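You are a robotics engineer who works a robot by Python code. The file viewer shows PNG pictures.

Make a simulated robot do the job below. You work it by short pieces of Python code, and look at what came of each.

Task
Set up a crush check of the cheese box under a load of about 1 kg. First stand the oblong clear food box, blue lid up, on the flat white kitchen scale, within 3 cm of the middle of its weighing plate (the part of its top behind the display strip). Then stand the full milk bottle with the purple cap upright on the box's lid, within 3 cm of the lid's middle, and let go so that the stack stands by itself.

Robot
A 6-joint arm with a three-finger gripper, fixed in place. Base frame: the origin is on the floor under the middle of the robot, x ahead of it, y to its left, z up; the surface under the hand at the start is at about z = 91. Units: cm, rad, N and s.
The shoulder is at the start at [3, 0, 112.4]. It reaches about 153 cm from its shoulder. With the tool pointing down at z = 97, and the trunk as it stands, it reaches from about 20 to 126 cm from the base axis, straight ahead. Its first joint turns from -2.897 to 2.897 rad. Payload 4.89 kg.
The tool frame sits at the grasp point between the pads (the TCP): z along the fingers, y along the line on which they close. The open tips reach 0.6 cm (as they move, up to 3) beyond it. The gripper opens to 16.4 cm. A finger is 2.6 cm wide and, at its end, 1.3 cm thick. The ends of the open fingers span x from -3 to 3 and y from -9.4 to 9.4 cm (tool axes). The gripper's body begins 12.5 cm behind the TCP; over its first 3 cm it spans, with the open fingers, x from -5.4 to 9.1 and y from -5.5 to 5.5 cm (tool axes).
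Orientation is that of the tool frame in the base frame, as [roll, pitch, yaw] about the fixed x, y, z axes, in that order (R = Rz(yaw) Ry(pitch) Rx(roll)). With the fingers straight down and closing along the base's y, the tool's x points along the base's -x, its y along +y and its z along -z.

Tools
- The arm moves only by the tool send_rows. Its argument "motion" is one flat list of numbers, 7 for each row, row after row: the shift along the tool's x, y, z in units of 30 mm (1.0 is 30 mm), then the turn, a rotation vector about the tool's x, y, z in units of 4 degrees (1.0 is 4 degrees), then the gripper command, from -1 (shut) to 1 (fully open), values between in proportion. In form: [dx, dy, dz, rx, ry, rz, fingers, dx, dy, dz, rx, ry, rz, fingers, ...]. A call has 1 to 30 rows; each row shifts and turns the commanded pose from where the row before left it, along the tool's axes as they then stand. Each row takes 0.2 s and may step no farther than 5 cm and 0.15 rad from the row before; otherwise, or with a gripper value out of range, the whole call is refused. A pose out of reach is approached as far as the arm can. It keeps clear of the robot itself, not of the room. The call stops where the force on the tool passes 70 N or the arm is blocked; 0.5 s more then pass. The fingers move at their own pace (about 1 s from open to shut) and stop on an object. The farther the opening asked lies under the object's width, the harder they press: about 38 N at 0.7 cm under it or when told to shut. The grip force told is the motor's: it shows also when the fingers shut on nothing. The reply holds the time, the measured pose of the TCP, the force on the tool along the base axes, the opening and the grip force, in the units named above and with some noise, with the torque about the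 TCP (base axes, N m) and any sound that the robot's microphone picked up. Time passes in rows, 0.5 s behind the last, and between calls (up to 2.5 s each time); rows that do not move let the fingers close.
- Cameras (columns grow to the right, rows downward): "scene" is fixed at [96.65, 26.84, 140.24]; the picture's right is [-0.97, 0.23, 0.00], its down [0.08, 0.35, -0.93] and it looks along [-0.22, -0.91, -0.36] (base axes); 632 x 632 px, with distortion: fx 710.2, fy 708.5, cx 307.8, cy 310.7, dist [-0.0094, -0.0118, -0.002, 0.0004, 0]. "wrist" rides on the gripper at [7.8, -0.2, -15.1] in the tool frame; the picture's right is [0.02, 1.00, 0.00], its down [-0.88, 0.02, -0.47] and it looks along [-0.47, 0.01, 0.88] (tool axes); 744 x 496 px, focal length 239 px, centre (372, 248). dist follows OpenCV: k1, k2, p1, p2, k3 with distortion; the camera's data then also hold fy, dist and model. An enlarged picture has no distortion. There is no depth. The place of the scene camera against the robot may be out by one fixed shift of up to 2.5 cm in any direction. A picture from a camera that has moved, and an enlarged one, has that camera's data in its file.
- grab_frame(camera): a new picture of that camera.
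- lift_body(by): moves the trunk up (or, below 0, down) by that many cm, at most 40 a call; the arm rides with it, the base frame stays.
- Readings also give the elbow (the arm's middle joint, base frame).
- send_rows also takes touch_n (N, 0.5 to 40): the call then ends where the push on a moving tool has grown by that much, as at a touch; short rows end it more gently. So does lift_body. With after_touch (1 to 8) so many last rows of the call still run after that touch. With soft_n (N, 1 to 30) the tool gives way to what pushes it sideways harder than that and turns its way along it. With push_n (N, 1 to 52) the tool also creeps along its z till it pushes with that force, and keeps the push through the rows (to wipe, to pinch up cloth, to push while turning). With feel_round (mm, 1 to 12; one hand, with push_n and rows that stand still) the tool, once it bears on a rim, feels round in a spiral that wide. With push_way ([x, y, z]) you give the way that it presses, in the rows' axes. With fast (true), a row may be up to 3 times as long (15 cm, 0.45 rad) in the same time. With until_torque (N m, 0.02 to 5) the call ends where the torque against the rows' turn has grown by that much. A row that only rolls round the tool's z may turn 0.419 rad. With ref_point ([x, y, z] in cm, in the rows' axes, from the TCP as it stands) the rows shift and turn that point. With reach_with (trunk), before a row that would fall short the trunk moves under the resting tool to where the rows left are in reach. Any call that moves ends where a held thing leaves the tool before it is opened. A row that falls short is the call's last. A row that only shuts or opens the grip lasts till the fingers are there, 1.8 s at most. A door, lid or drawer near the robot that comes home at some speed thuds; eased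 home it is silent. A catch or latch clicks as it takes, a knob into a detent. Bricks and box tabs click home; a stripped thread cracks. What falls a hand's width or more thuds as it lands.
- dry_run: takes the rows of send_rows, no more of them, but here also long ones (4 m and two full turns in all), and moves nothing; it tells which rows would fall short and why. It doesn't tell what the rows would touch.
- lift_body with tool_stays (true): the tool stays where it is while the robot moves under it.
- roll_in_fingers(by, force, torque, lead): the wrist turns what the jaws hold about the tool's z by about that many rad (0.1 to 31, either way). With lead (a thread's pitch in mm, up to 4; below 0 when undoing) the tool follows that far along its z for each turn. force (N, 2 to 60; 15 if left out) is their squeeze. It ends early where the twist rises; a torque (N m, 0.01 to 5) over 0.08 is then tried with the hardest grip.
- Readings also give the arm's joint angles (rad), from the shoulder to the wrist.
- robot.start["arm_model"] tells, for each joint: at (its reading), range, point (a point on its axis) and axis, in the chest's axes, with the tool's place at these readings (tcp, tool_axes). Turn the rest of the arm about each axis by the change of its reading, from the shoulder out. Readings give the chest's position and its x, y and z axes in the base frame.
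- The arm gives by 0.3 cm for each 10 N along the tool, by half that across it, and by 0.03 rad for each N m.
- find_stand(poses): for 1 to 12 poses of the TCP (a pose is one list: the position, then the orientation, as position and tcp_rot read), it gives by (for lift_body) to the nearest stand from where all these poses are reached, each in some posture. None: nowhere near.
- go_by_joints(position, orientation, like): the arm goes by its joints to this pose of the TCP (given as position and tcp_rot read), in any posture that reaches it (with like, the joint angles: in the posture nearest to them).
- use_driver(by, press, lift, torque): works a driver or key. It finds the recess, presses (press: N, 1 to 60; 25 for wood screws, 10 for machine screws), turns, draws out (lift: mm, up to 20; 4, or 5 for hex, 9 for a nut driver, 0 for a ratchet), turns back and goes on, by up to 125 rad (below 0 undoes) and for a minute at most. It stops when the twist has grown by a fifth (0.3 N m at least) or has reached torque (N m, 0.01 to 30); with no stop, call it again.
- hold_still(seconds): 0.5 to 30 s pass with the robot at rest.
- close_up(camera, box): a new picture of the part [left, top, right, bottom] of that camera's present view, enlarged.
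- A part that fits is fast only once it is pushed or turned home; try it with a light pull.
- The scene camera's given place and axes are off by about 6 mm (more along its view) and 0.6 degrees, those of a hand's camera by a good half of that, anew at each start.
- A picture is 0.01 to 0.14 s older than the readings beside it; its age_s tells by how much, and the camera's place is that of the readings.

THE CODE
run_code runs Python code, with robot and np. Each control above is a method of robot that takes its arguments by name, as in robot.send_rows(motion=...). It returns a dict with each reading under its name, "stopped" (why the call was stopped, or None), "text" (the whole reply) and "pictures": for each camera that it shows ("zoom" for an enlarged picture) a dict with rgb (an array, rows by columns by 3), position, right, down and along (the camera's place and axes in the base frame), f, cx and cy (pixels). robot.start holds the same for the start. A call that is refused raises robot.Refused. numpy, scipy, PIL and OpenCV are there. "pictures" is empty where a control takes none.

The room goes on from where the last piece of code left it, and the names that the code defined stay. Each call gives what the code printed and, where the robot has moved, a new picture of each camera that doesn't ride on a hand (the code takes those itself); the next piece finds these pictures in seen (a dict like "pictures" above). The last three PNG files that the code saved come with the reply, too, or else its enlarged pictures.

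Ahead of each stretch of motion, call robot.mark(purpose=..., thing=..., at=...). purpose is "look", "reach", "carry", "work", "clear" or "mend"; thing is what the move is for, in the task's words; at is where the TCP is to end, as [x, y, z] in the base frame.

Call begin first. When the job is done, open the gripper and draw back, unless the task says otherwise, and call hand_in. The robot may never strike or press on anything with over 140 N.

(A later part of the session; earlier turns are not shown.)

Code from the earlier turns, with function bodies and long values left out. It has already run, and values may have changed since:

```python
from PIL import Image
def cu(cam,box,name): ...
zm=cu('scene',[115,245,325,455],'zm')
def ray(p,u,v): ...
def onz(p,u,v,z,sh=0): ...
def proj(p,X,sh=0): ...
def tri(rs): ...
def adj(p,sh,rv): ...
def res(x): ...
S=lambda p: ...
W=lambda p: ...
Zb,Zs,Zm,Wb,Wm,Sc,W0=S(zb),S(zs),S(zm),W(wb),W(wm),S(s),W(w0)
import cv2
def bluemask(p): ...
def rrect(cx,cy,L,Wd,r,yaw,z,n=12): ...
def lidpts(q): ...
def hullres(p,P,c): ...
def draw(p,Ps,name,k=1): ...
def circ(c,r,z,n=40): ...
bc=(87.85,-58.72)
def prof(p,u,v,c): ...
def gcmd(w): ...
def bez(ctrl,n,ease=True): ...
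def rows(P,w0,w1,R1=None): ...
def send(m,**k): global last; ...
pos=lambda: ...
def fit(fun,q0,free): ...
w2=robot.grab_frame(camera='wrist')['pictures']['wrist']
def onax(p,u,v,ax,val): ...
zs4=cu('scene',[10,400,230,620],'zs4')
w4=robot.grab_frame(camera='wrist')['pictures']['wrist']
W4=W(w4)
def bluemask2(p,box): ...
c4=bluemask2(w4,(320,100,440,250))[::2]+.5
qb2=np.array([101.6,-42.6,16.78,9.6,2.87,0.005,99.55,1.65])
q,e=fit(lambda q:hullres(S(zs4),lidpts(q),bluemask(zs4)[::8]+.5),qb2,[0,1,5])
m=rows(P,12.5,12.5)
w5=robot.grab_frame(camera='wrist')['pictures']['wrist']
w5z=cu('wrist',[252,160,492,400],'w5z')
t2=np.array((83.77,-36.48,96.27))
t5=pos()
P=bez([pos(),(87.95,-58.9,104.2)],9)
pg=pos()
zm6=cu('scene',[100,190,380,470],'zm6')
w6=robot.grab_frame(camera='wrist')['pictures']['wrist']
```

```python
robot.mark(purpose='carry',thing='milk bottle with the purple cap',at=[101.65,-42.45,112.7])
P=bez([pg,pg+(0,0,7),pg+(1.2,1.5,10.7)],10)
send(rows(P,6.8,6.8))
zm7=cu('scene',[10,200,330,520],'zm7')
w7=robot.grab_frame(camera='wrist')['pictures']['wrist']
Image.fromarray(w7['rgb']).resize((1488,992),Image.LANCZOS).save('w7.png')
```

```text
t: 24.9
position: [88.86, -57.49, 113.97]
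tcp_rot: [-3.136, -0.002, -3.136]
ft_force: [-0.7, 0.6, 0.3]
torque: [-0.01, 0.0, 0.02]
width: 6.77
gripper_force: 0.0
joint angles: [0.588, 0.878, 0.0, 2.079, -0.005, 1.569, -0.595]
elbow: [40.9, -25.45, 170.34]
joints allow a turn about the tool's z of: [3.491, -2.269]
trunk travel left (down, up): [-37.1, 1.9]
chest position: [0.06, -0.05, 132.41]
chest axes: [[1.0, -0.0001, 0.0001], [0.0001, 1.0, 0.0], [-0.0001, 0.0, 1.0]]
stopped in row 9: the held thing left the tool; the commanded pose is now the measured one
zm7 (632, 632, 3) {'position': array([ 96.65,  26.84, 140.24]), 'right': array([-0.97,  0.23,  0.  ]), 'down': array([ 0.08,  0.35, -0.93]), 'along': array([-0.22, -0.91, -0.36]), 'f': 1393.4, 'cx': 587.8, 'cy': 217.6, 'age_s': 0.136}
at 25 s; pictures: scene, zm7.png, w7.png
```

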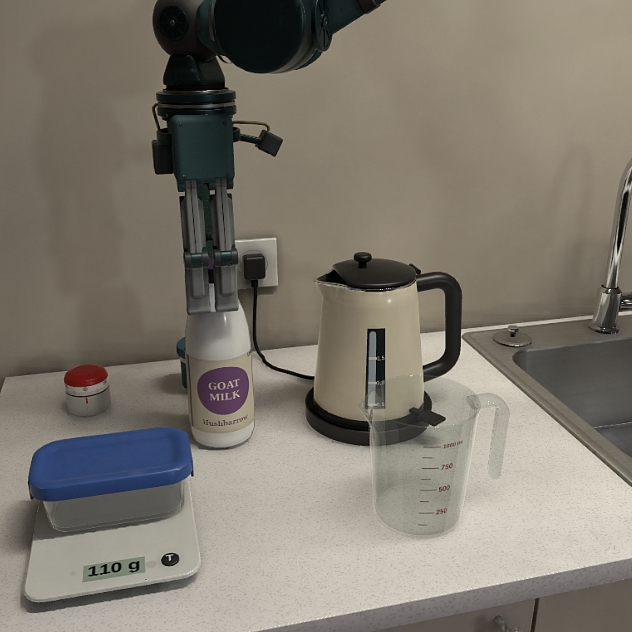

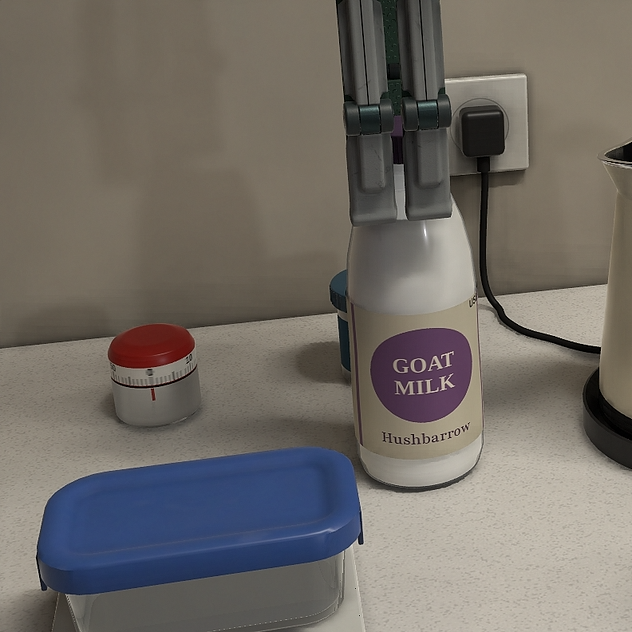

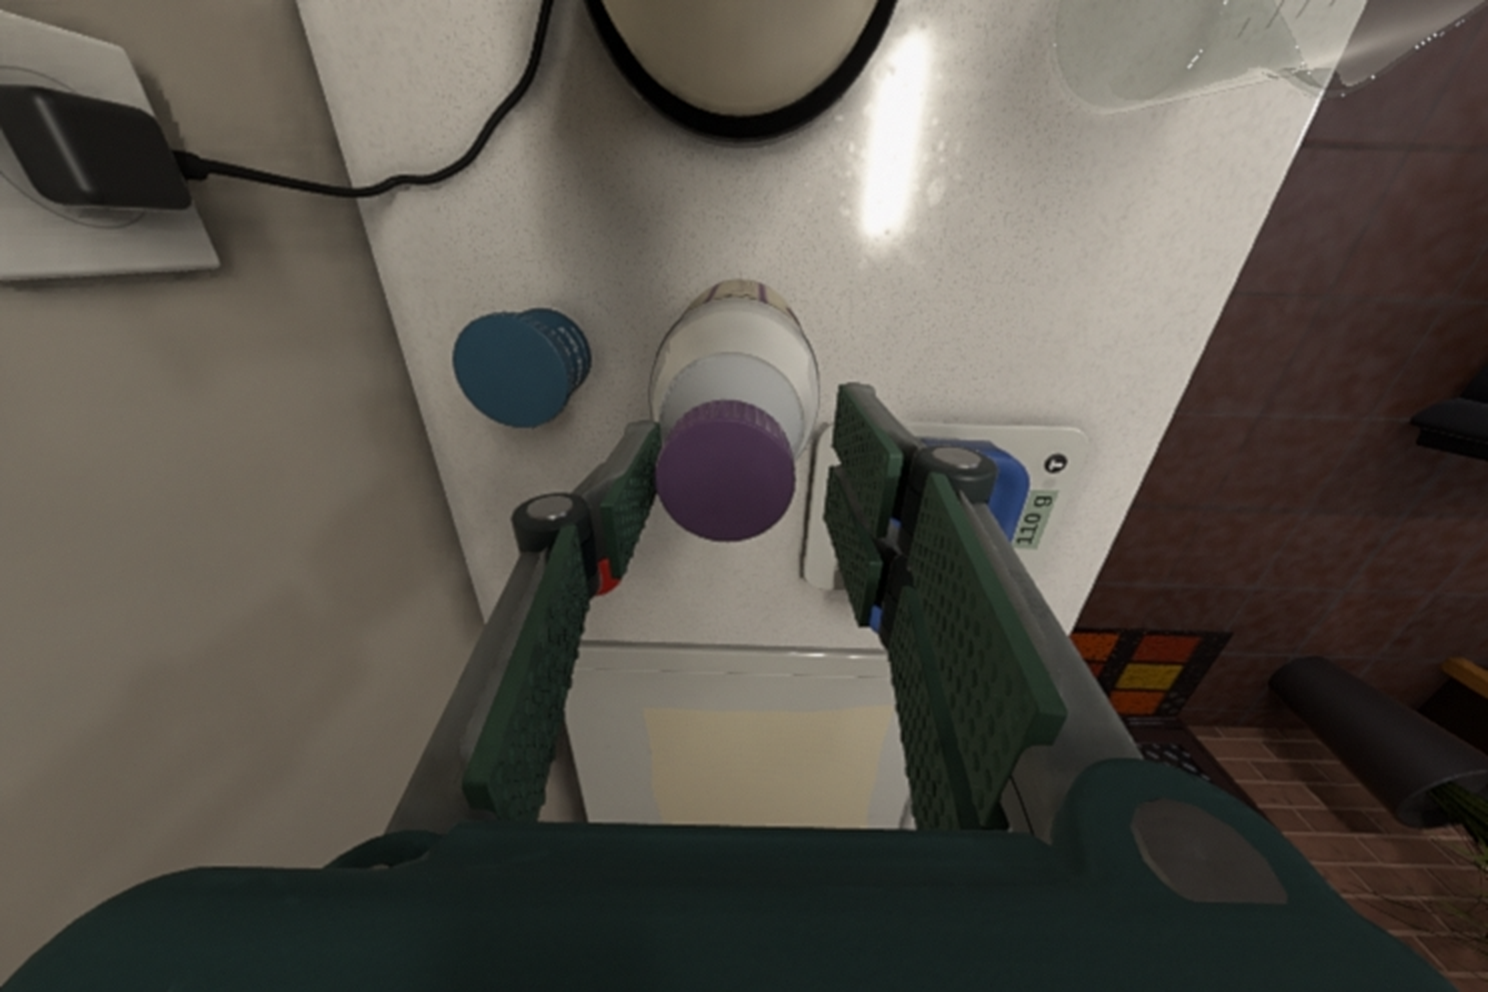

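```python
t6=pg
print('double near edge',[onax(W(w6),u/2,v/2,0,t6[0]-3.15)-t6 for u,v in [(855,389),(917,455),(958,478),(1046,710)]])
print('single near edge',[onax(W(w6),u/2,v/2,0,t6[0]-1.4)-t6 for u,v in [(642,424),(588,505),(553,530),(481,785)]])
t7=pos()
print('now double',[onax(W(w7),u/2,v/2,0,t7[0]-3.15)-t7 for u,v in [(838,388),(891,452),(931,477),(1038,712)]])
print('now single',[onax(W(w7),u/2,v/2,0,t7[0]-1.4)-t7 for u,v in [(659,424),(612,503),(580,528),(490,785)]])
w7z=cu('wrist',[272,130,472,330],'w7z')
zm8=cu('scene',[115,245,325,455],'zm8')
a=Image.fromarray(w6['rgb']).crop((230,150,530,420)).resize((900,810),Image.LANCZOS)
b=Image.fromarray(zm6['rgb']).crop((150,150,400,600)).resize((450,810),Image.LANCZOS)
c=Image.new('RGB',(1350,810));c.paste(a,(0,0));c.paste(b,(900,0));c.save('cmp.png')
```

```text
double near edge [array([-3.15,  4.12, -2.61]), array([-3.15,  4.52,  3.63]), array([-3.15,  5.08,  4.96]), array([-3.15,  3.64, 11.41])]
single near edge [array([-1.4 , -4.1 , -2.86]), array([-1.4 , -4.32,  3.74]), array([-1.4 , -4.82,  5.06]), array([-1.4 , -3.52, 11.44])]
now double [array([-3.15,  3.23, -2.16]), array([-3.15,  3.57,  3.84]), array([-3.15,  4.11,  5.27]), array([-3.15,  3.21, 11.49])]
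now single [array([-1.4 , -3.48, -2.61]), array([-1.4 , -3.72,  3.79]), array([-1.4 , -4.18,  5.1 ]), array([-1.4 , -3.41, 11.43])]
w7z (496, 744, 3) {'position': array([ 81.16, -57.8 , 129.13]), 'right': array([-0.03,  1.  , -0.01]), 'down': array([0.88, 0.03, 0.47]), 'along': array([ 0.47,  0.01, -0.88]), 'f': 593.6, 'cx': 372.0, 'cy': 292.6, 'age_s': 0.112}
zm8 (632, 632, 3) {'position': array([ 96.65,  26.84, 140.24]), 'right': array([-0.97,  0.23,  0.  ]), 'down': array([ 0.08,  0.35, -0.93]), 'along': array([-0.22, -0.91, -0.36]), 'f': 2128.1, 'cx': 579.7, 'cy': 197.0, 'age_s': 0.136}
at 25 s; pictures: w7z.png, zm8.png, cmp.png
```

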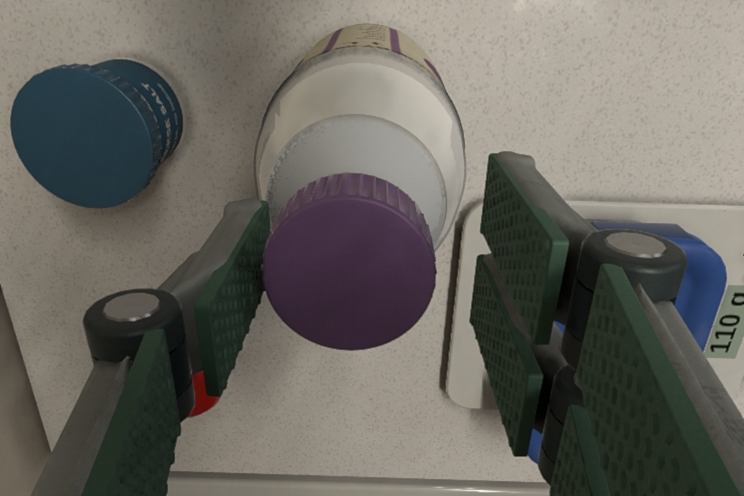

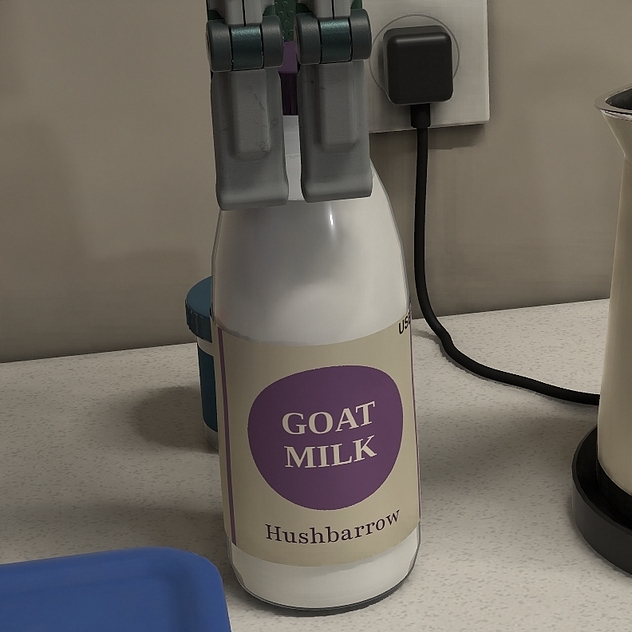

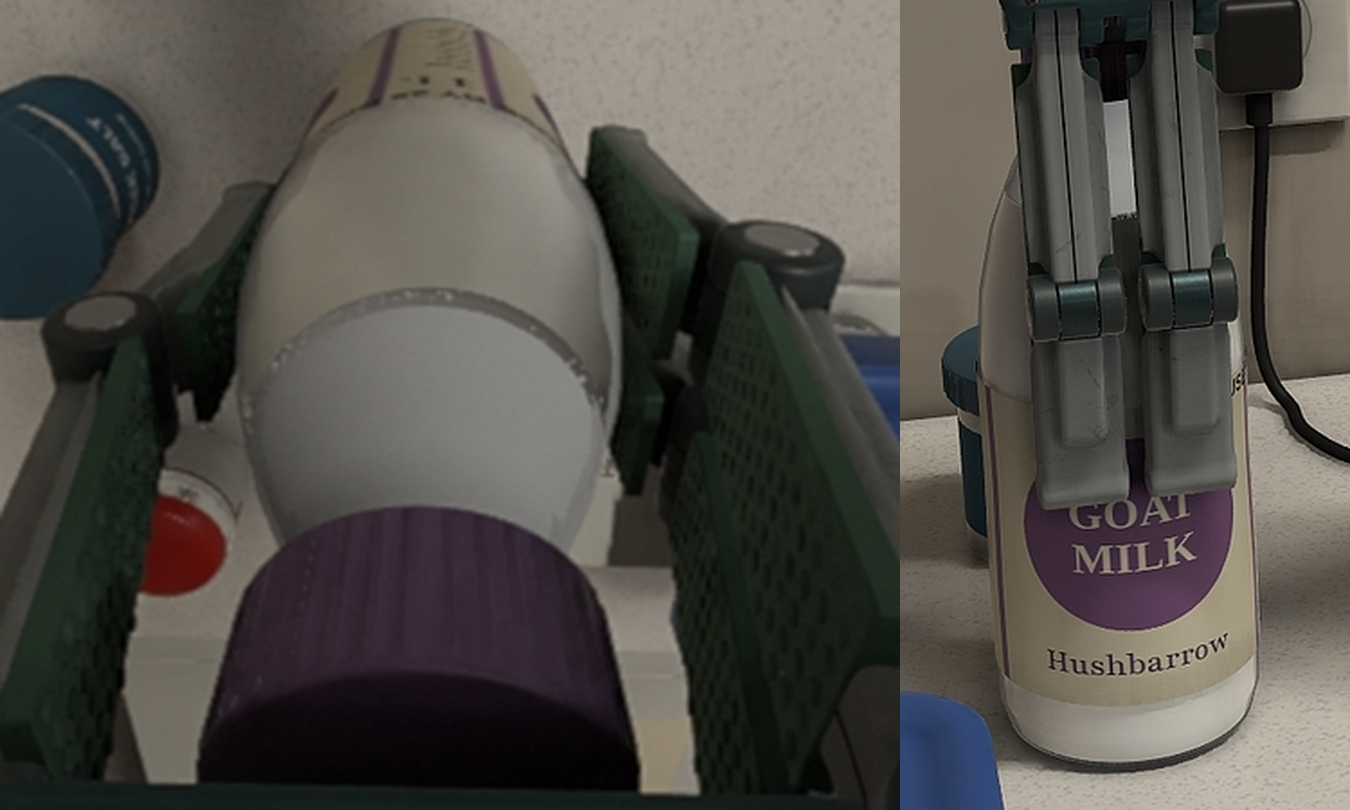

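```python
for P_ in (W(w7z),w7z):
    print([onz(P_,*uv,115.27) for uv in [(263,272),(436,272),(349,349),(351,194)]])
Z8=S(zm8)
print('foot',onz(Z8,325,614,90.9),'was',onz(Zm,325,607,90.9))
for uv in [(212,315),(412,305),(224,527),(422,505)]: print(uv,prof(Z8,*uv,(87.9,-58.2)))
c=Image.new('RGB',(1264,632));c.paste(Image.fromarray(zm['rgb']),(0,0));c.paste(Image.fromarray(zm8['rgb']),(632,0));c.save('cmp.png')
Image.fromarray(zm['rgb']).crop((200,20,420,260)).resize((880,960),Image.LANCZOS).save('neck.png')
for uv in [(254,115),(251,130),(245,145),(238,160),(345,112),(349,126),(357,140),(366,153)]: print(uv,prof(Zm,*uv,bc))
```

```text
[array([ 87.94, -60.45, 115.27]), array([ 87.79, -55.96, 115.27]), array([ 90.25, -58.19, 115.27]), array([ 85.75, -58.19, 115.27])]
[array([ 88.02, -60.52, 115.27]), array([ 87.89, -56.03, 115.27]), array([ 90.34, -58.26, 115.27]), array([ 85.84, -58.25, 115.27])]
foot [ 88.3  -53.97  90.9 ] was [ 88.22 -54.54  90.9 ]
(212, 315) (4.17, 103.74)
(412, 305) (4.48, 103.7)
(224, 527) (4.28, 93.3)
(422, 505) (4.66, 93.75)
(254, 115) (1.89, 112.54)
(251, 130) (2.05, 111.88)
(245, 145) (2.33, 111.23)
(238, 160) (2.67, 110.57)
(345, 112) (1.93, 112.5)
(349, 126) (2.08, 111.86)
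(357, 140) (2.39, 111.22)
(366, 153) (2.75, 110.62)
at 25 s; pictures: cmp.png, neck.png
```

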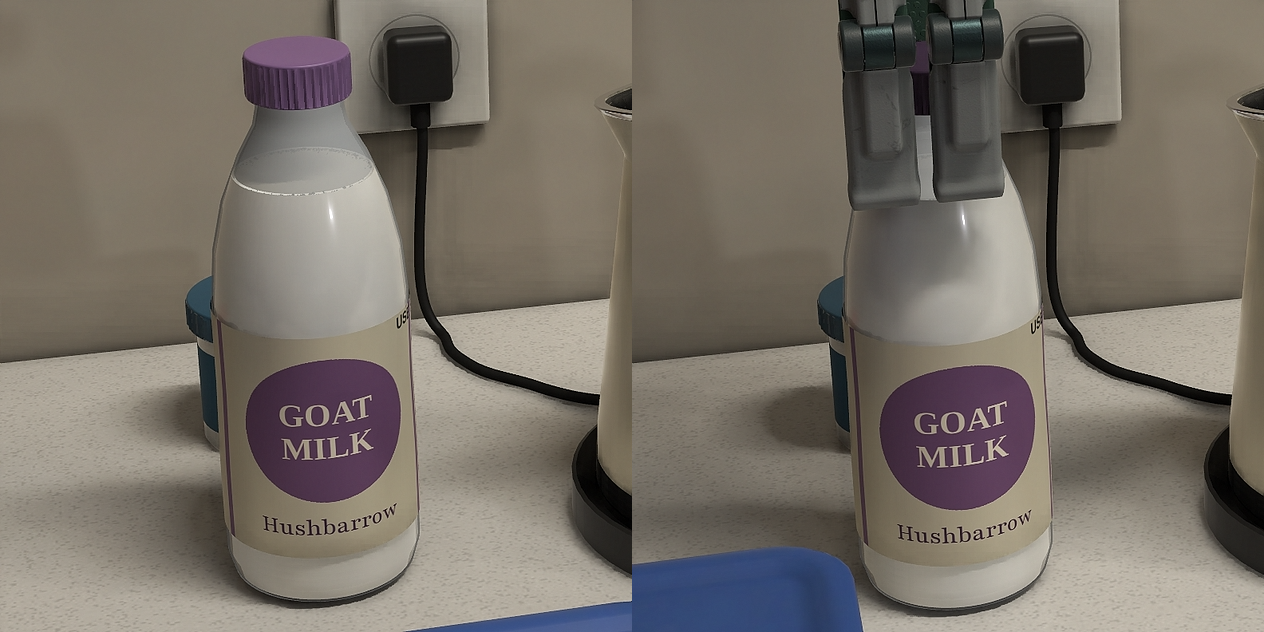

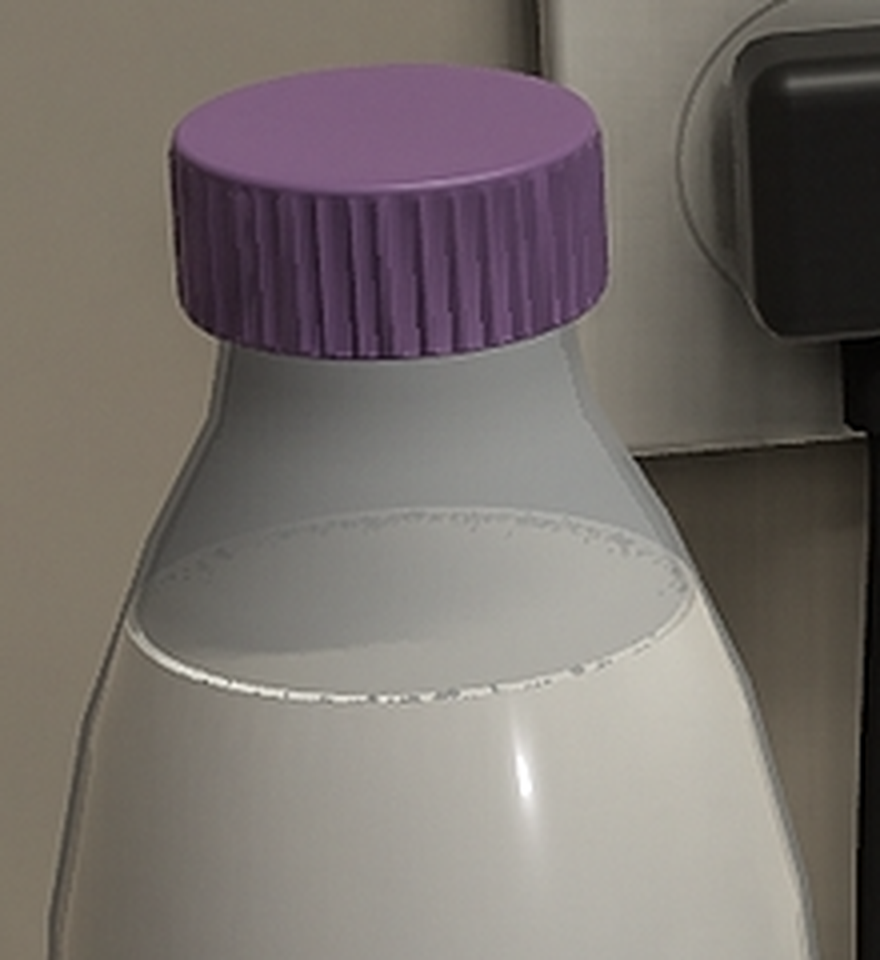

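```python
robot.mark(purpose='mend',thing='milk bottle with the purple cap',at=[87.98,-58.17,115.7])
P=bez([pos(),(87.98,-58.17,115.7)],4)
send(rows(P,6.8,6.8)+[0,0,0,0,0,0,-1]*2)
pg=pos()
zm9=cu('scene',[150,200,290,340],'zm9')
w9z=cu('wrist',[272,130,472,330],'w9z')
```

```text
t: 27.1
position: [88.04, -58.32, 115.7]
tcp_rot: [-3.137, -0.001, -3.136]
ft_force: [0.4, -1.8, -0.3]
mean force: [-0.36, -1.29, 0.19]
torque: [0.01, -0.01, -0.01]
width: 4.32
gripper_force: 37.2
joint angles: [0.6, 0.859, 0.0, 2.061, -0.002, 1.569, -0.606]
elbow: [39.99, -25.43, 171.0]
joints allow a turn about the tool's z of: [3.491, -2.269]
trunk travel left (down, up): [-37.1, 1.9]
chest position: [0.07, -0.05, 132.41]
chest axes: [[1.0, 0.0, 0.0], [0.0, 1.0, 0.0], [0.0, 0.0, 1.0]]
zm9 (632, 632, 3) {'position': array([ 96.65,  26.84, 140.24]), 'right': array([-0.97,  0.23,  0.  ]), 'down': array([ 0.08,  0.35, -0.93]), 'along': array([-0.22, -0.91, -0.36]), 'f': 3199.1, 'cx': 711.7, 'cy': 499.3, 'age_s': 0.129}
w9z (496, 744, 3) {'position': array([ 80.26, -58.55, 130.86]), 'right': array([-0.03,  1.  , -0.  ]), 'down': array([0.88, 0.03, 0.47]), 'along': array([ 0.47,  0.01, -0.88]), 'f': 593.6, 'cx': 372.0, 'cy': 292.6, 'age_s': 0.139}
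at 27 s; pictures: scene, zm9.png, w9z.png
```

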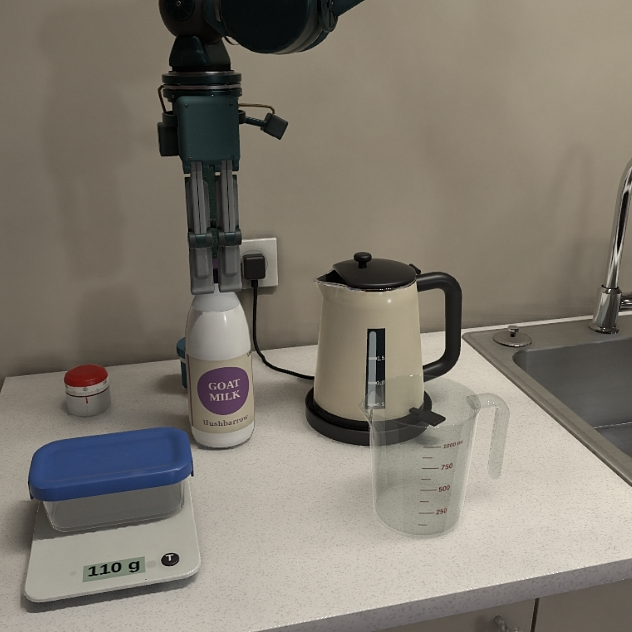

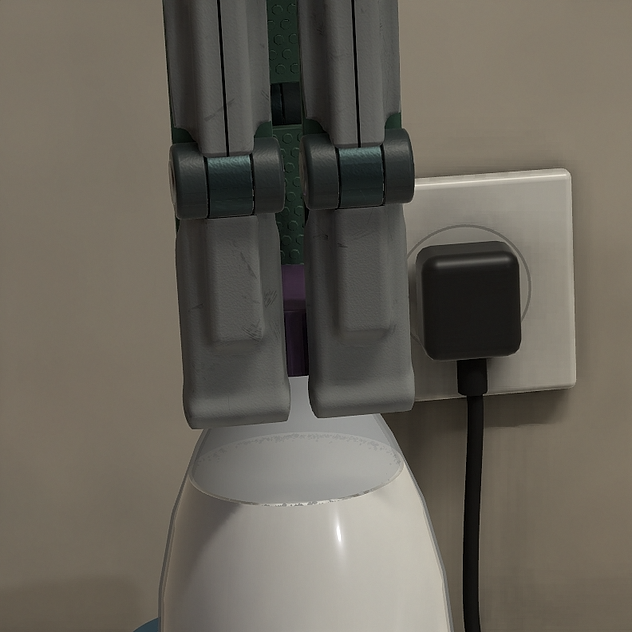

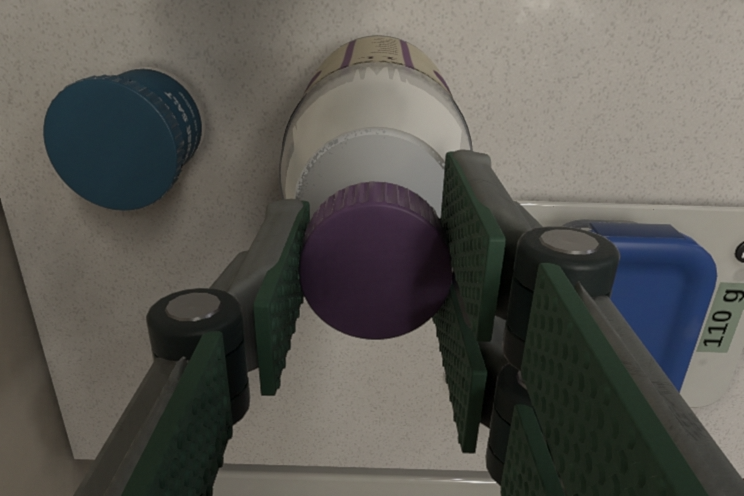

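```python
def capstat(p):
    a=p['rgb'].astype(int)
    m=((a[...,0]-a[...,1]>8)&(a[...,2]-a[...,1]>8)).astype(np.uint8)
    m=cv2.morphologyEx(m,cv2.MORPH_OPEN,np.ones((5,5),np.uint8))
    n,l,st,ce=cv2.connectedComponentsWithStats(m);i=1+np.argmax(st[1:,4]);return st[i],ce[i]
print(capstat(w9z))
robot.mark(purpose='carry',thing='milk bottle with the purple cap',at=[101.65,-42.45,124.0])
P=bez([pg,pg+(0,0,1.4)],5)
send(rows(P,0,0)+[0,0,0,0,0,0,-1]*3)
w10z=cu('wrist',[272,130,472,330],'w10z');print(capstat(w10z))
zm10=cu('scene',[115,245,325,455],'zm10')
```

```text
(array([  303,   183,   133,   155, 14696], dtype=int32), array([366.73, 261.31]))
t: 28.8
position: [88.12, -58.32, 117.04]
tcp_rot: [-3.137, -0.001, -3.136]
ft_force: [-0.7, 0.5, -10.4]
mean force: [-0.08, -0.36, -10.37]
torque: [0.0, -0.02, -0.01]
width: 4.32
gripper_force: 36.9
joint angles: [0.599, 0.843, 0.0, 2.046, -0.003, 1.567, -0.606]
elbow: [39.86, -24.93, 171.85]
joints allow a turn about the tool's z of: [3.491, -2.269]
trunk travel left (down, up): [-37.1, 1.9]
chest position: [0.11, -0.08, 132.41]
chest axes: [[1.0, 0.0, -0.0004], [0.0, 1.0, 0.0003], [0.0004, -0.0003, 1.0]]
w10z (496, 744, 3) {'position': array([ 80.27, -58.49, 132.2 ]), 'right': array([-0.03,  1.  , -0.  ]), 'down': array([0.88, 0.03, 0.47]), 'along': array([ 0.47,  0.01, -0.88]), 'f': 593.6, 'cx': 372.0, 'cy': 292.6, 'age_s': 0.139}
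(array([  302,   182,   146,   156, 15887], dtype=int32), array([368.58, 261.09]))
zm10 (632, 632, 3) {'position': array([ 96.65,  26.84, 140.24]), 'right': array([-0.97,  0.23,  0.  ]), 'down': array([ 0.08,  0.35, -0.93]), 'along': array([-0.22, -0.91, -0.36]), 'f': 2128.1, 'cx': 579.7, 'cy': 197.0, 'age_s': 0.129}
at 29 s; pictures: scene, w10z.png, zm10.png
```

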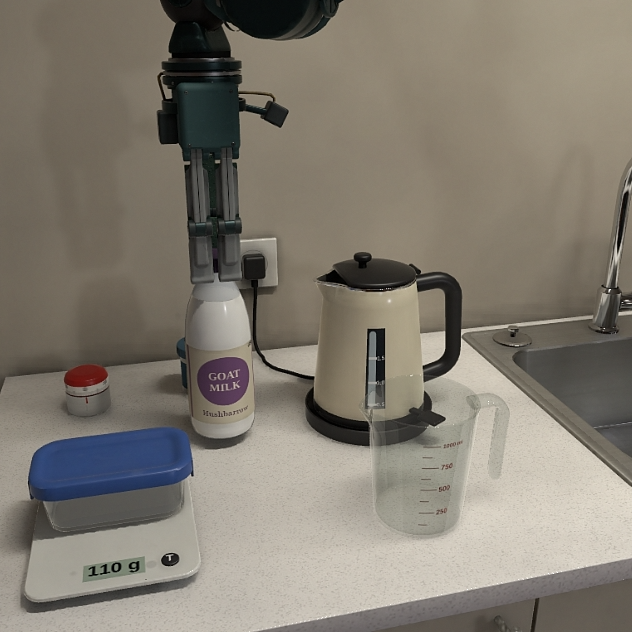

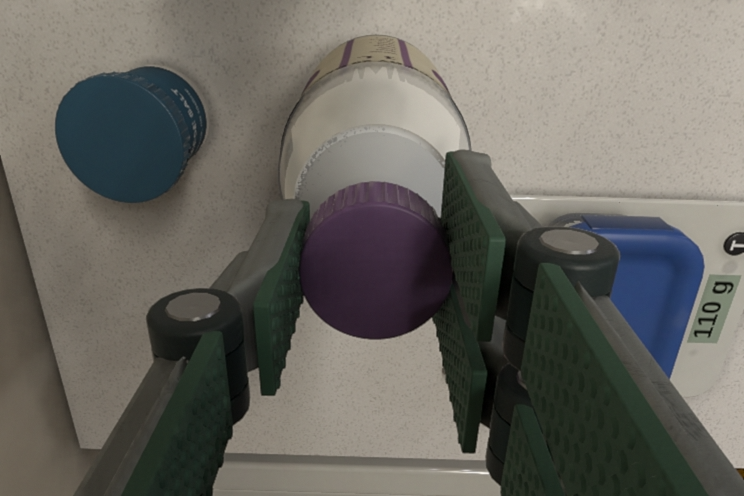

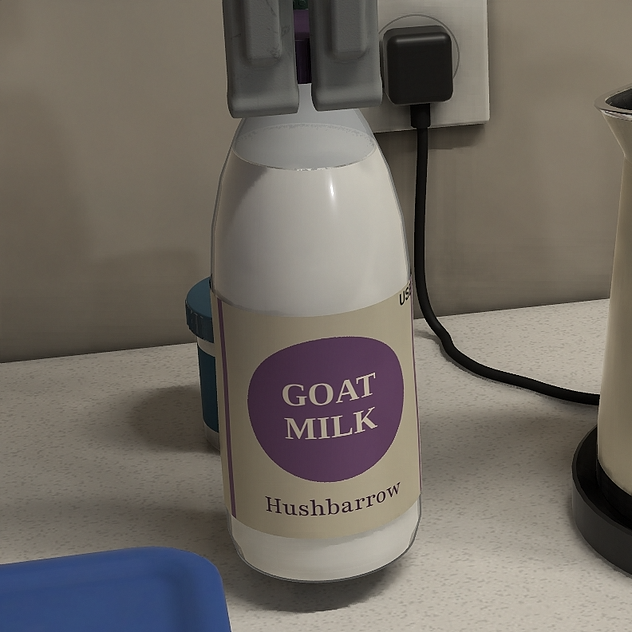

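```python
p0=pos()
P=bez([p0,p0+(0,0,8),p0+(0.5,0.6,12),(99,-45.6,127.3),(101.65,-42.5,127.3),(101.65,-42.5,125.2)],24)
dd=np.linalg.norm(np.maximum(np.abs(P[:,:2]-(101.65,-42.45))-(8.6,4.8),0),axis=1)-4.5
hh=P[:,2]-24.8-99.55
print(np.c_[P,dd,hh])
m=rows(P,0,0)
d=robot.dry_run(motion=m)['text'];print(d)
assert 'every row' in d and all((dd>1.5)|(hh>0.7))
robot.mark(purpose='carry',thing='milk bottle with the purple cap',at=[101.65,-42.5,124.0])
send(m)
w11z=cu('wrist',[272,130,472,330],'w11z');print(capstat(w11z))
z11=cu('scene',[0,340,280,620],'z11')
w11=robot.grab_frame(camera='wrist')['pictures']['wrist']
Image.fromarray(w11['rgb']).resize((1488,992),Image.LANCZOS).save('w11.png')
```

```text
[[ 88.12 -58.32 117.04   7.62  -7.31]
 [ 88.12 -58.32 117.16   7.62  -7.19]
 [ 88.12 -58.32 117.52   7.62  -6.83]
 [ 88.13 -58.31 118.11   7.61  -6.24]
 [ 88.14 -58.29 118.92   7.58  -5.43]
 [ 88.19 -58.24 119.93   7.51  -4.42]
 [ 88.31 -58.1  121.13   7.34  -3.22]
 [ 88.57 -57.79 122.45   6.96  -1.9 ]
 [ 89.05 -57.23 123.78   6.25  -0.57]
 [ 89.8  -56.35 124.94   5.16   0.59]
 [ 90.77 -55.22 125.83   3.79   1.48]
 [ 91.86 -53.94 126.45   2.29   2.1 ]
 [ 93.02 -52.58 126.86   0.83   2.51]
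 [ 94.2  -51.2  127.1   -0.55   2.75]
 [ 95.37 -49.84 127.23  -1.91   2.88]
 [ 96.5  -48.52 127.26  -3.23   2.91]
 [ 97.57 -47.27 127.22  -4.48   2.87]
 [ 98.56 -46.12 127.11  -4.5    2.76]
 [ 99.45 -45.08 126.95  -4.5    2.6 ]
 [100.22 -44.17 126.73  -4.5    2.38]
 [100.86 -43.43 126.45  -4.5    2.1 ]
 [101.33 -42.88 126.09  -4.5    1.74]
 [101.58 -42.58 125.66  -4.5    1.31]
 [101.65 -42.5  125.32  -4.5    0.97]
 [101.65 -42.5  125.2   -4.5    0.85]]
every row is in reach
t: 34.2
position: [101.45, -42.5, 125.09]
tcp_rot: [-3.137, -0.001, -3.136]
ft_force: [-0.7, 0.0, -9.6]
torque: [-0.01, -0.03, 0.02]
width: 4.32
gripper_force: 37.4
joint angles: [0.407, 0.86, 0.0, 1.871, -0.003, 1.569, -0.412]
elbow: [44.28, -17.94, 171.05]
joints allow a turn about the tool's z of: [3.316, -2.443]
trunk travel left (down, up): [-37.1, 1.9]
chest position: [0.11, -0.07, 132.41]
chest axes: [[1.0, 0.0, -0.0004], [0.0, 1.0, 0.0002], [0.0004, -0.0002, 1.0]]
w11z (496, 744, 3) {'position': array([ 93.69, -42.65, 140.38]), 'right': array([-0.03,  1.  , -0.  ]), 'down': array([0.88, 0.03, 0.47]), 'along': array([ 0.47,  0.01, -0.88]), 'f': 593.6, 'cx': 372.0, 'cy': 292.6, 'age_s': 0.121}
(array([  302,   182,   140,   156, 17324], dtype=int32), array([371.56, 259.88]))
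z11 (632, 632, 3) {'position': array([ 96.65,  26.84, 140.24]), 'right': array([-0.97,  0.23,  0.  ]), 'down': array([ 0.08,  0.35, -0.93]), 'along': array([-0.22, -0.91, -0.36]), 'f': 1583.1, 'cx': 692.6, 'cy': -65.5, 'age_s': 0.112}
at 34 s; pictures: scene, w11z.png, z11.png, w11.png
```

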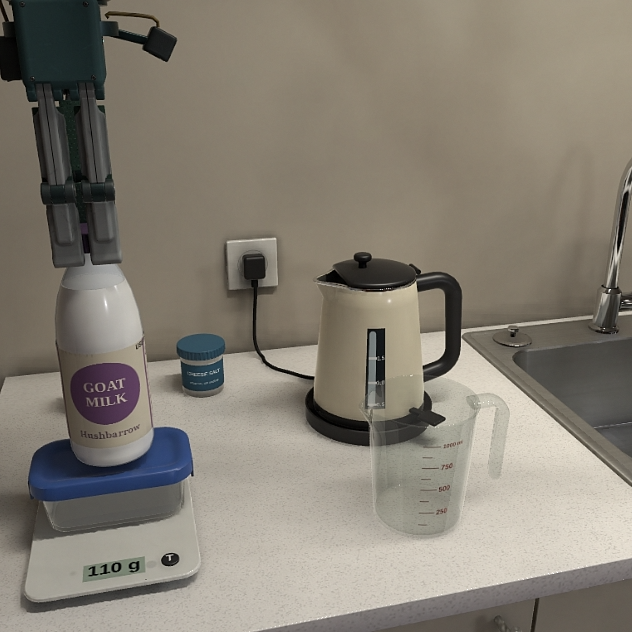

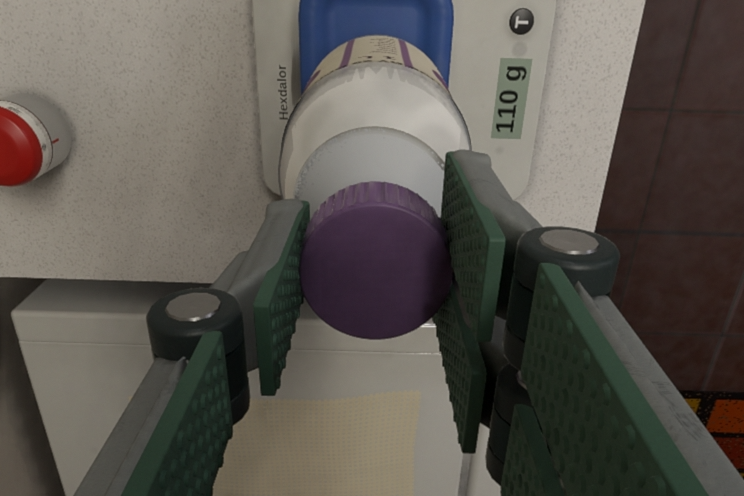

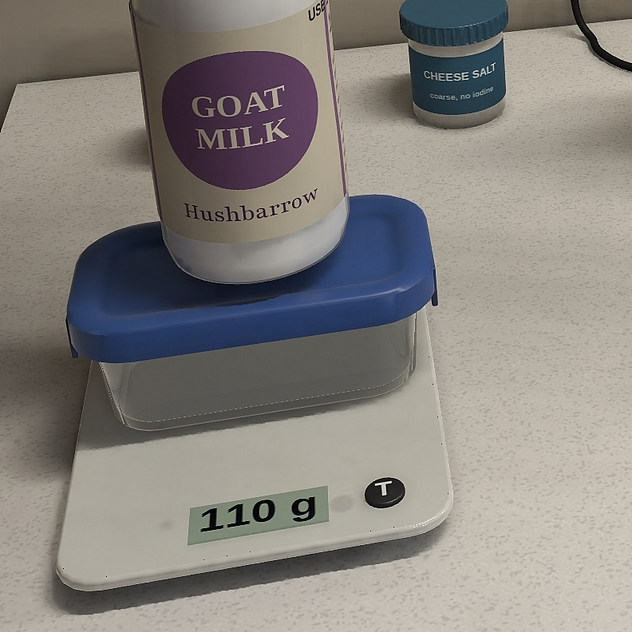

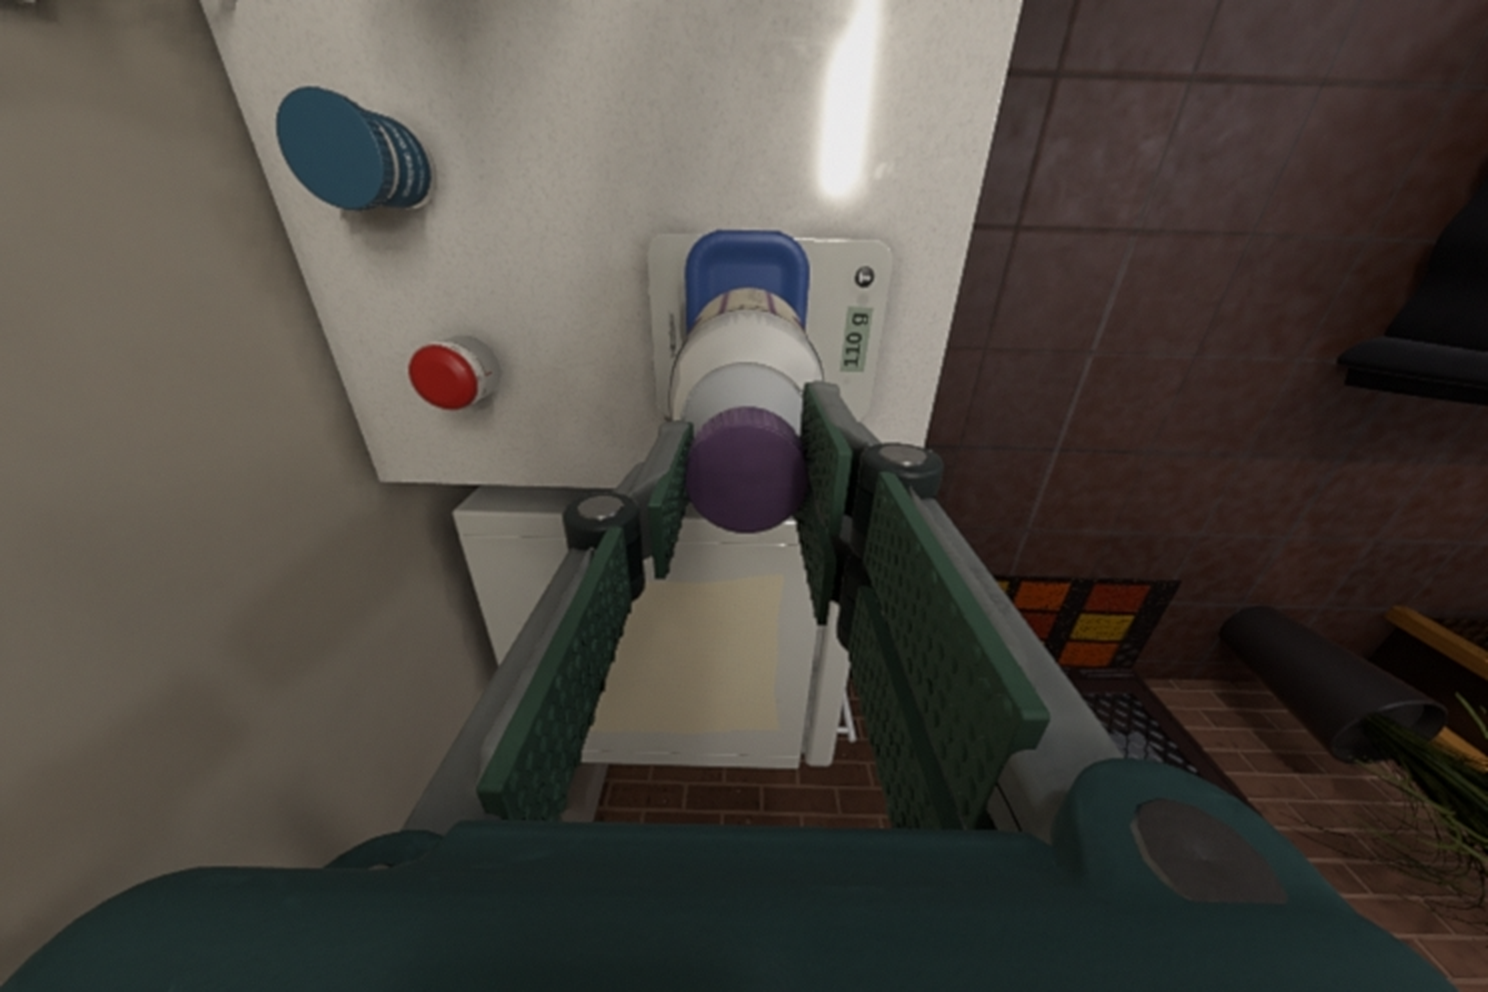

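```python
robot.mark(purpose='carry',thing='milk bottle with the purple cap',at=[101.5,-42.5,124.1])
send([0,0,0.13/3,0,0,0,-1]*16,touch_n=9)
w12z=cu('wrist',[272,100,472,300],'w12z')
z12=cu('scene',[0,340,280,620],'z12')
```

```text
t: 37.2
position: [101.63, -42.65, 124.15]
tcp_rot: [-3.134, 0.001, -3.136]
ft_force: [-0.5, -0.3, -8.6]
torque: [-0.11, -0.01, -0.06]
width: 4.32
gripper_force: 37.6
joint angles: [0.405, 0.867, 0.0, 1.885, -0.005, 1.567, -0.41]
elbow: [44.29, -17.61, 171.14]
joints allow a turn about the tool's z of: [3.316, -2.443]
trunk travel left (down, up): [-37.1, 1.9]
chest position: [0.11, -0.07, 132.4]
chest axes: [[1.0, 0.0, -0.0003], [0.0, 1.0, 0.0002], [0.0003, -0.0002, 1.0]]
stopped in row 12: the force on the tool changed by as much as was asked; the commanded pose now lies on the row's line, as far along as the tool got
w12z (496, 744, 3) {'position': array([ 93.74, -42.6 , 139.31]), 'right': array([-0.03,  1.  , -0.01]), 'down': array([0.88, 0.03, 0.47]), 'along': array([ 0.47,  0.01, -0.88]), 'f': 593.6, 'cx': 372.0, 'cy': 367.0, 'age_s': 0.121}
z12 (632, 632, 3) {'position': array([ 96.65,  26.84, 140.24]), 'right': array([-0.97,  0.23,  0.  ]), 'down': array([ 0.08,  0.35, -0.93]), 'along': array([-0.22, -0.91, -0.36]), 'f': 1583.1, 'cx': 692.6, 'cy': -65.5, 'age_s': 0.111}
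at 37 s; pictures: scene, w12z.png, z12.png
```

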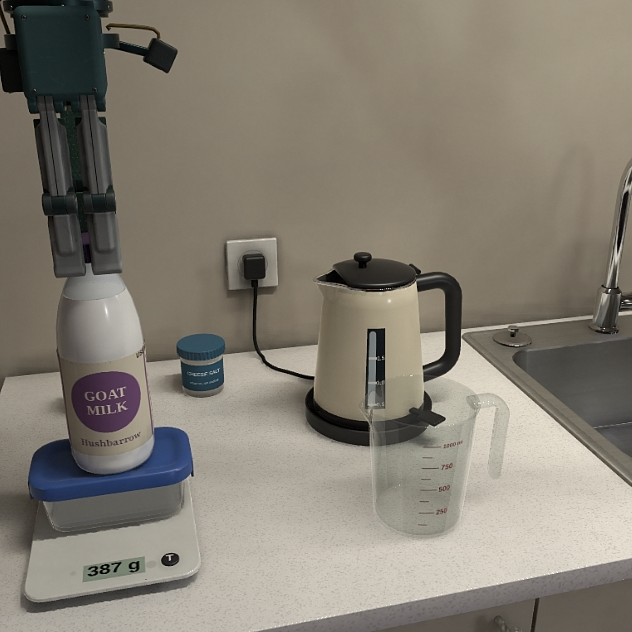

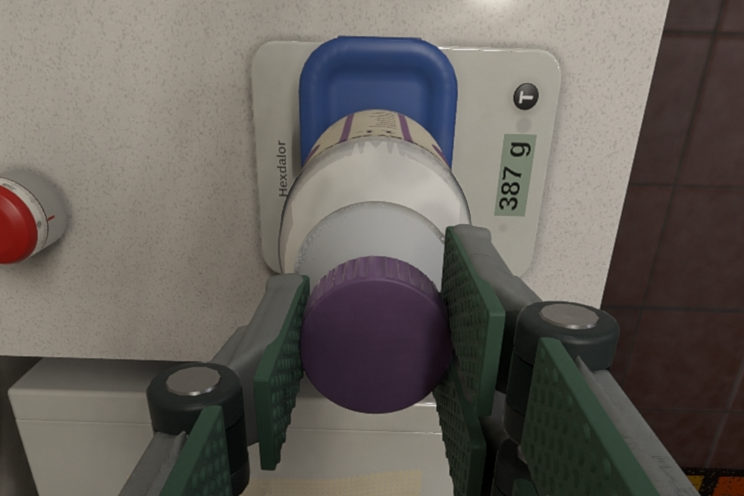

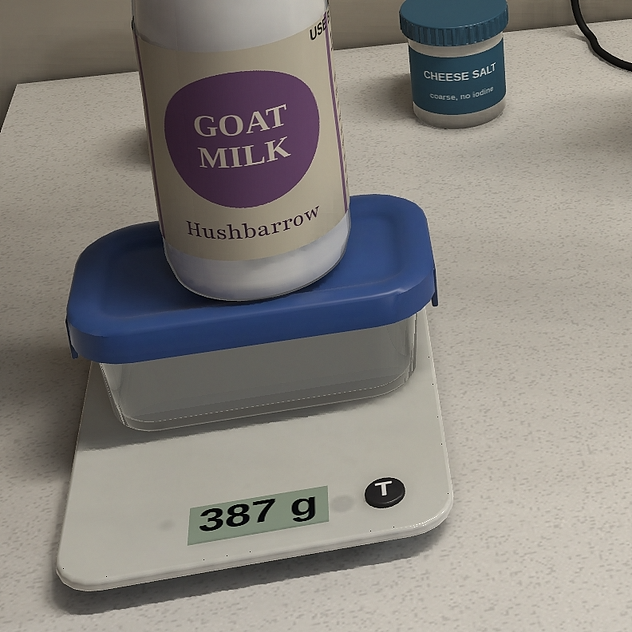

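```python
robot.mark(purpose='carry',thing='milk bottle with the purple cap',at=[101.6,-42.6,124.0])
send([0,0,0.11/3,0,0,0,-1]*2)
w13z=cu('wrist',[272,100,472,300],'w13z')
z13=cu('scene',[20,400,200,600],'z13')
```

```text
t: 37.8
position: [101.62, -42.64, 124.13]
tcp_rot: [-3.134, 0.001, -3.136]
ft_force: [0.1, -1.9, -3.2]
torque: [-0.09, -0.04, 0.01]
width: 4.32
gripper_force: 37.3
joint angles: [0.405, 0.867, 0.0, 1.887, -0.007, 1.567, -0.41]
elbow: [44.29, -17.61, 171.14]
joints allow a turn about the tool's z of: [3.316, -2.443]
trunk travel left (down, up): [-37.1, 1.9]
chest position: [0.1, -0.08, 132.41]
chest axes: [[1.0, 0.0001, -0.0002], [-0.0001, 1.0, 0.0003], [0.0002, -0.0003, 1.0]]
w13z (496, 744, 3) {'position': array([ 93.73, -42.58, 139.29]), 'right': array([-0.03,  1.  , -0.01]), 'down': array([0.88, 0.03, 0.47]), 'along': array([ 0.47,  0.  , -0.88]), 'f': 593.6, 'cx': 372.0, 'cy': 367.0, 'age_s': 0.138}
z13 (632, 632, 3) {'position': array([ 96.65,  26.84, 140.24]), 'right': array([-0.97,  0.23,  0.  ]), 'down': array([ 0.08,  0.35, -0.93]), 'along': array([-0.22, -0.91, -0.36]), 'f': 2214.6, 'cx': 936.0, 'cy': -279.6, 'age_s': 0.128}
at 38 s; pictures: scene, w13z.png, z13.png
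```

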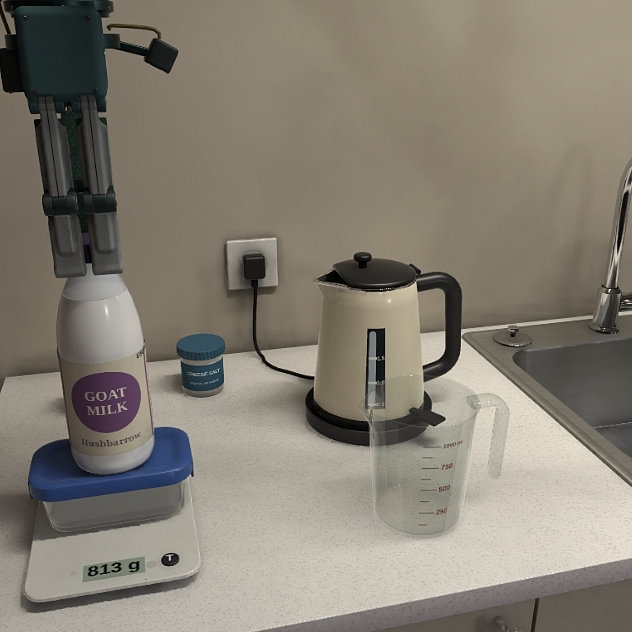

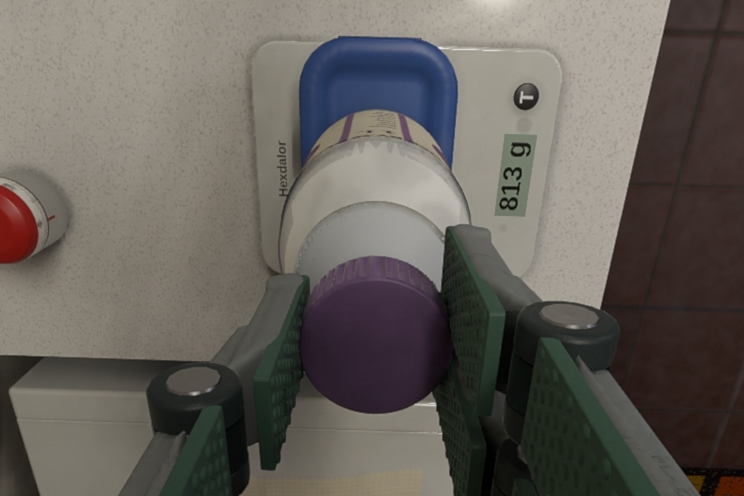

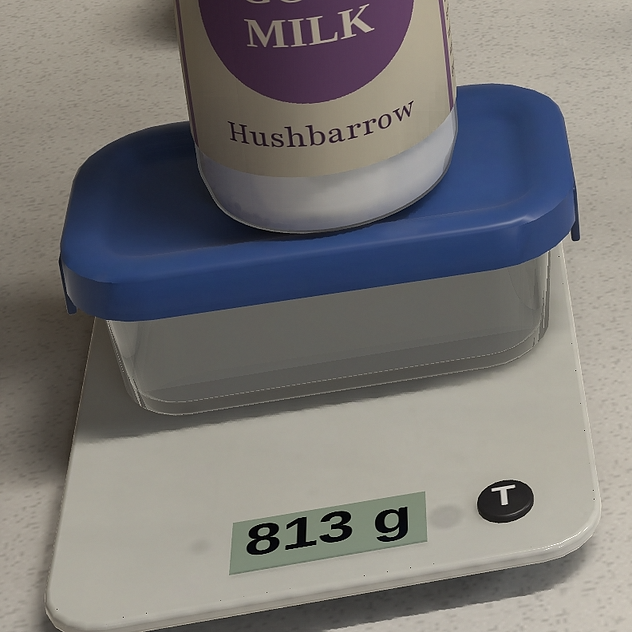

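```python
robot.mark(purpose='clear',thing='milk bottle with the purple cap',at=[88,-42.6,134])
send([0,0,0.06/3,0,0,0,gcmd(4.0), 0,0,0.04/3,0,0,0,gcmd(5.2), 0,0,0,0,0,0,gcmd(8.5)])
w14z=cu('wrist',[272,100,472,300],'w14z')
z14=cu('scene',[0,220,390,610],'z14')
print('cap',[onz(W(w14z),*capstat(w14z)[1],123.7)])
Pq=bez([pos(),pos()+(0,0,7),(99,-42.6,134),(88,-42.6,134)],12)
print(Pq);print(robot.dry_run(motion=rows(Pq,8.5,16.4))['text'])
```

```text
t: 40.0
position: [101.63, -42.38, 123.82]
tcp_rot: [-3.135, 0.002, -3.134]
ft_force: [0.5, 0.9, 0.1]
torque: [-0.01, 0.0, 0.0]
width: 8.44
gripper_force: 0.1
joint angles: [0.405, 0.869, 0.0, 1.89, -0.005, 1.567, -0.41]
elbow: [44.75, -17.37, 170.8]
joints allow a turn about the tool's z of: [3.316, -2.443]
trunk travel left (down, up): [-37.1, 1.9]
chest position: [0.07, -0.04, 132.41]
chest axes: [[1.0, 0.0, 0.0], [0.0, 1.0, -0.0001], [0.0, 0.0001, 1.0]]
w14z (496, 744, 3) {'position': array([ 93.71, -42.51, 139.06]), 'right': array([-0.03,  1.  , -0.01]), 'down': array([0.88, 0.03, 0.47]), 'along': array([ 0.47,  0.01, -0.88]), 'f': 593.6, 'cx': 372.0, 'cy': 367.0, 'age_s': 0.121}
z14 (632, 632, 3) {'position': array([ 96.65,  26.84, 140.24]), 'right': array([-0.97,  0.23,  0.  ]), 'down': array([ 0.08,  0.35, -0.93]), 'along': array([-0.22, -0.91, -0.36]), 'f': 1140.5, 'cx': 498.7, 'cy': 145.8, 'age_s': 0.111}
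cap [array([101.72, -42.41, 123.7 ])]
[[101.63 -42.38 123.82]
 [101.63 -42.38 124.16]
 [101.59 -42.38 125.15]
 [101.43 -42.39 126.72]
 [100.92 -42.42 128.71]
 [ 99.72 -42.47 130.77]
 [ 97.71 -42.52 132.35]
 [ 95.31 -42.56 133.26]
 [ 92.96 -42.58 133.72]
 [ 90.91 -42.59 133.91]
 [ 89.33 -42.6  133.98]
 [ 88.34 -42.6  134.  ]
 [ 88.   -42.6  134.  ]]
every row is in reach
at 40 s; pictures: scene, w14z.png, z14.png
```

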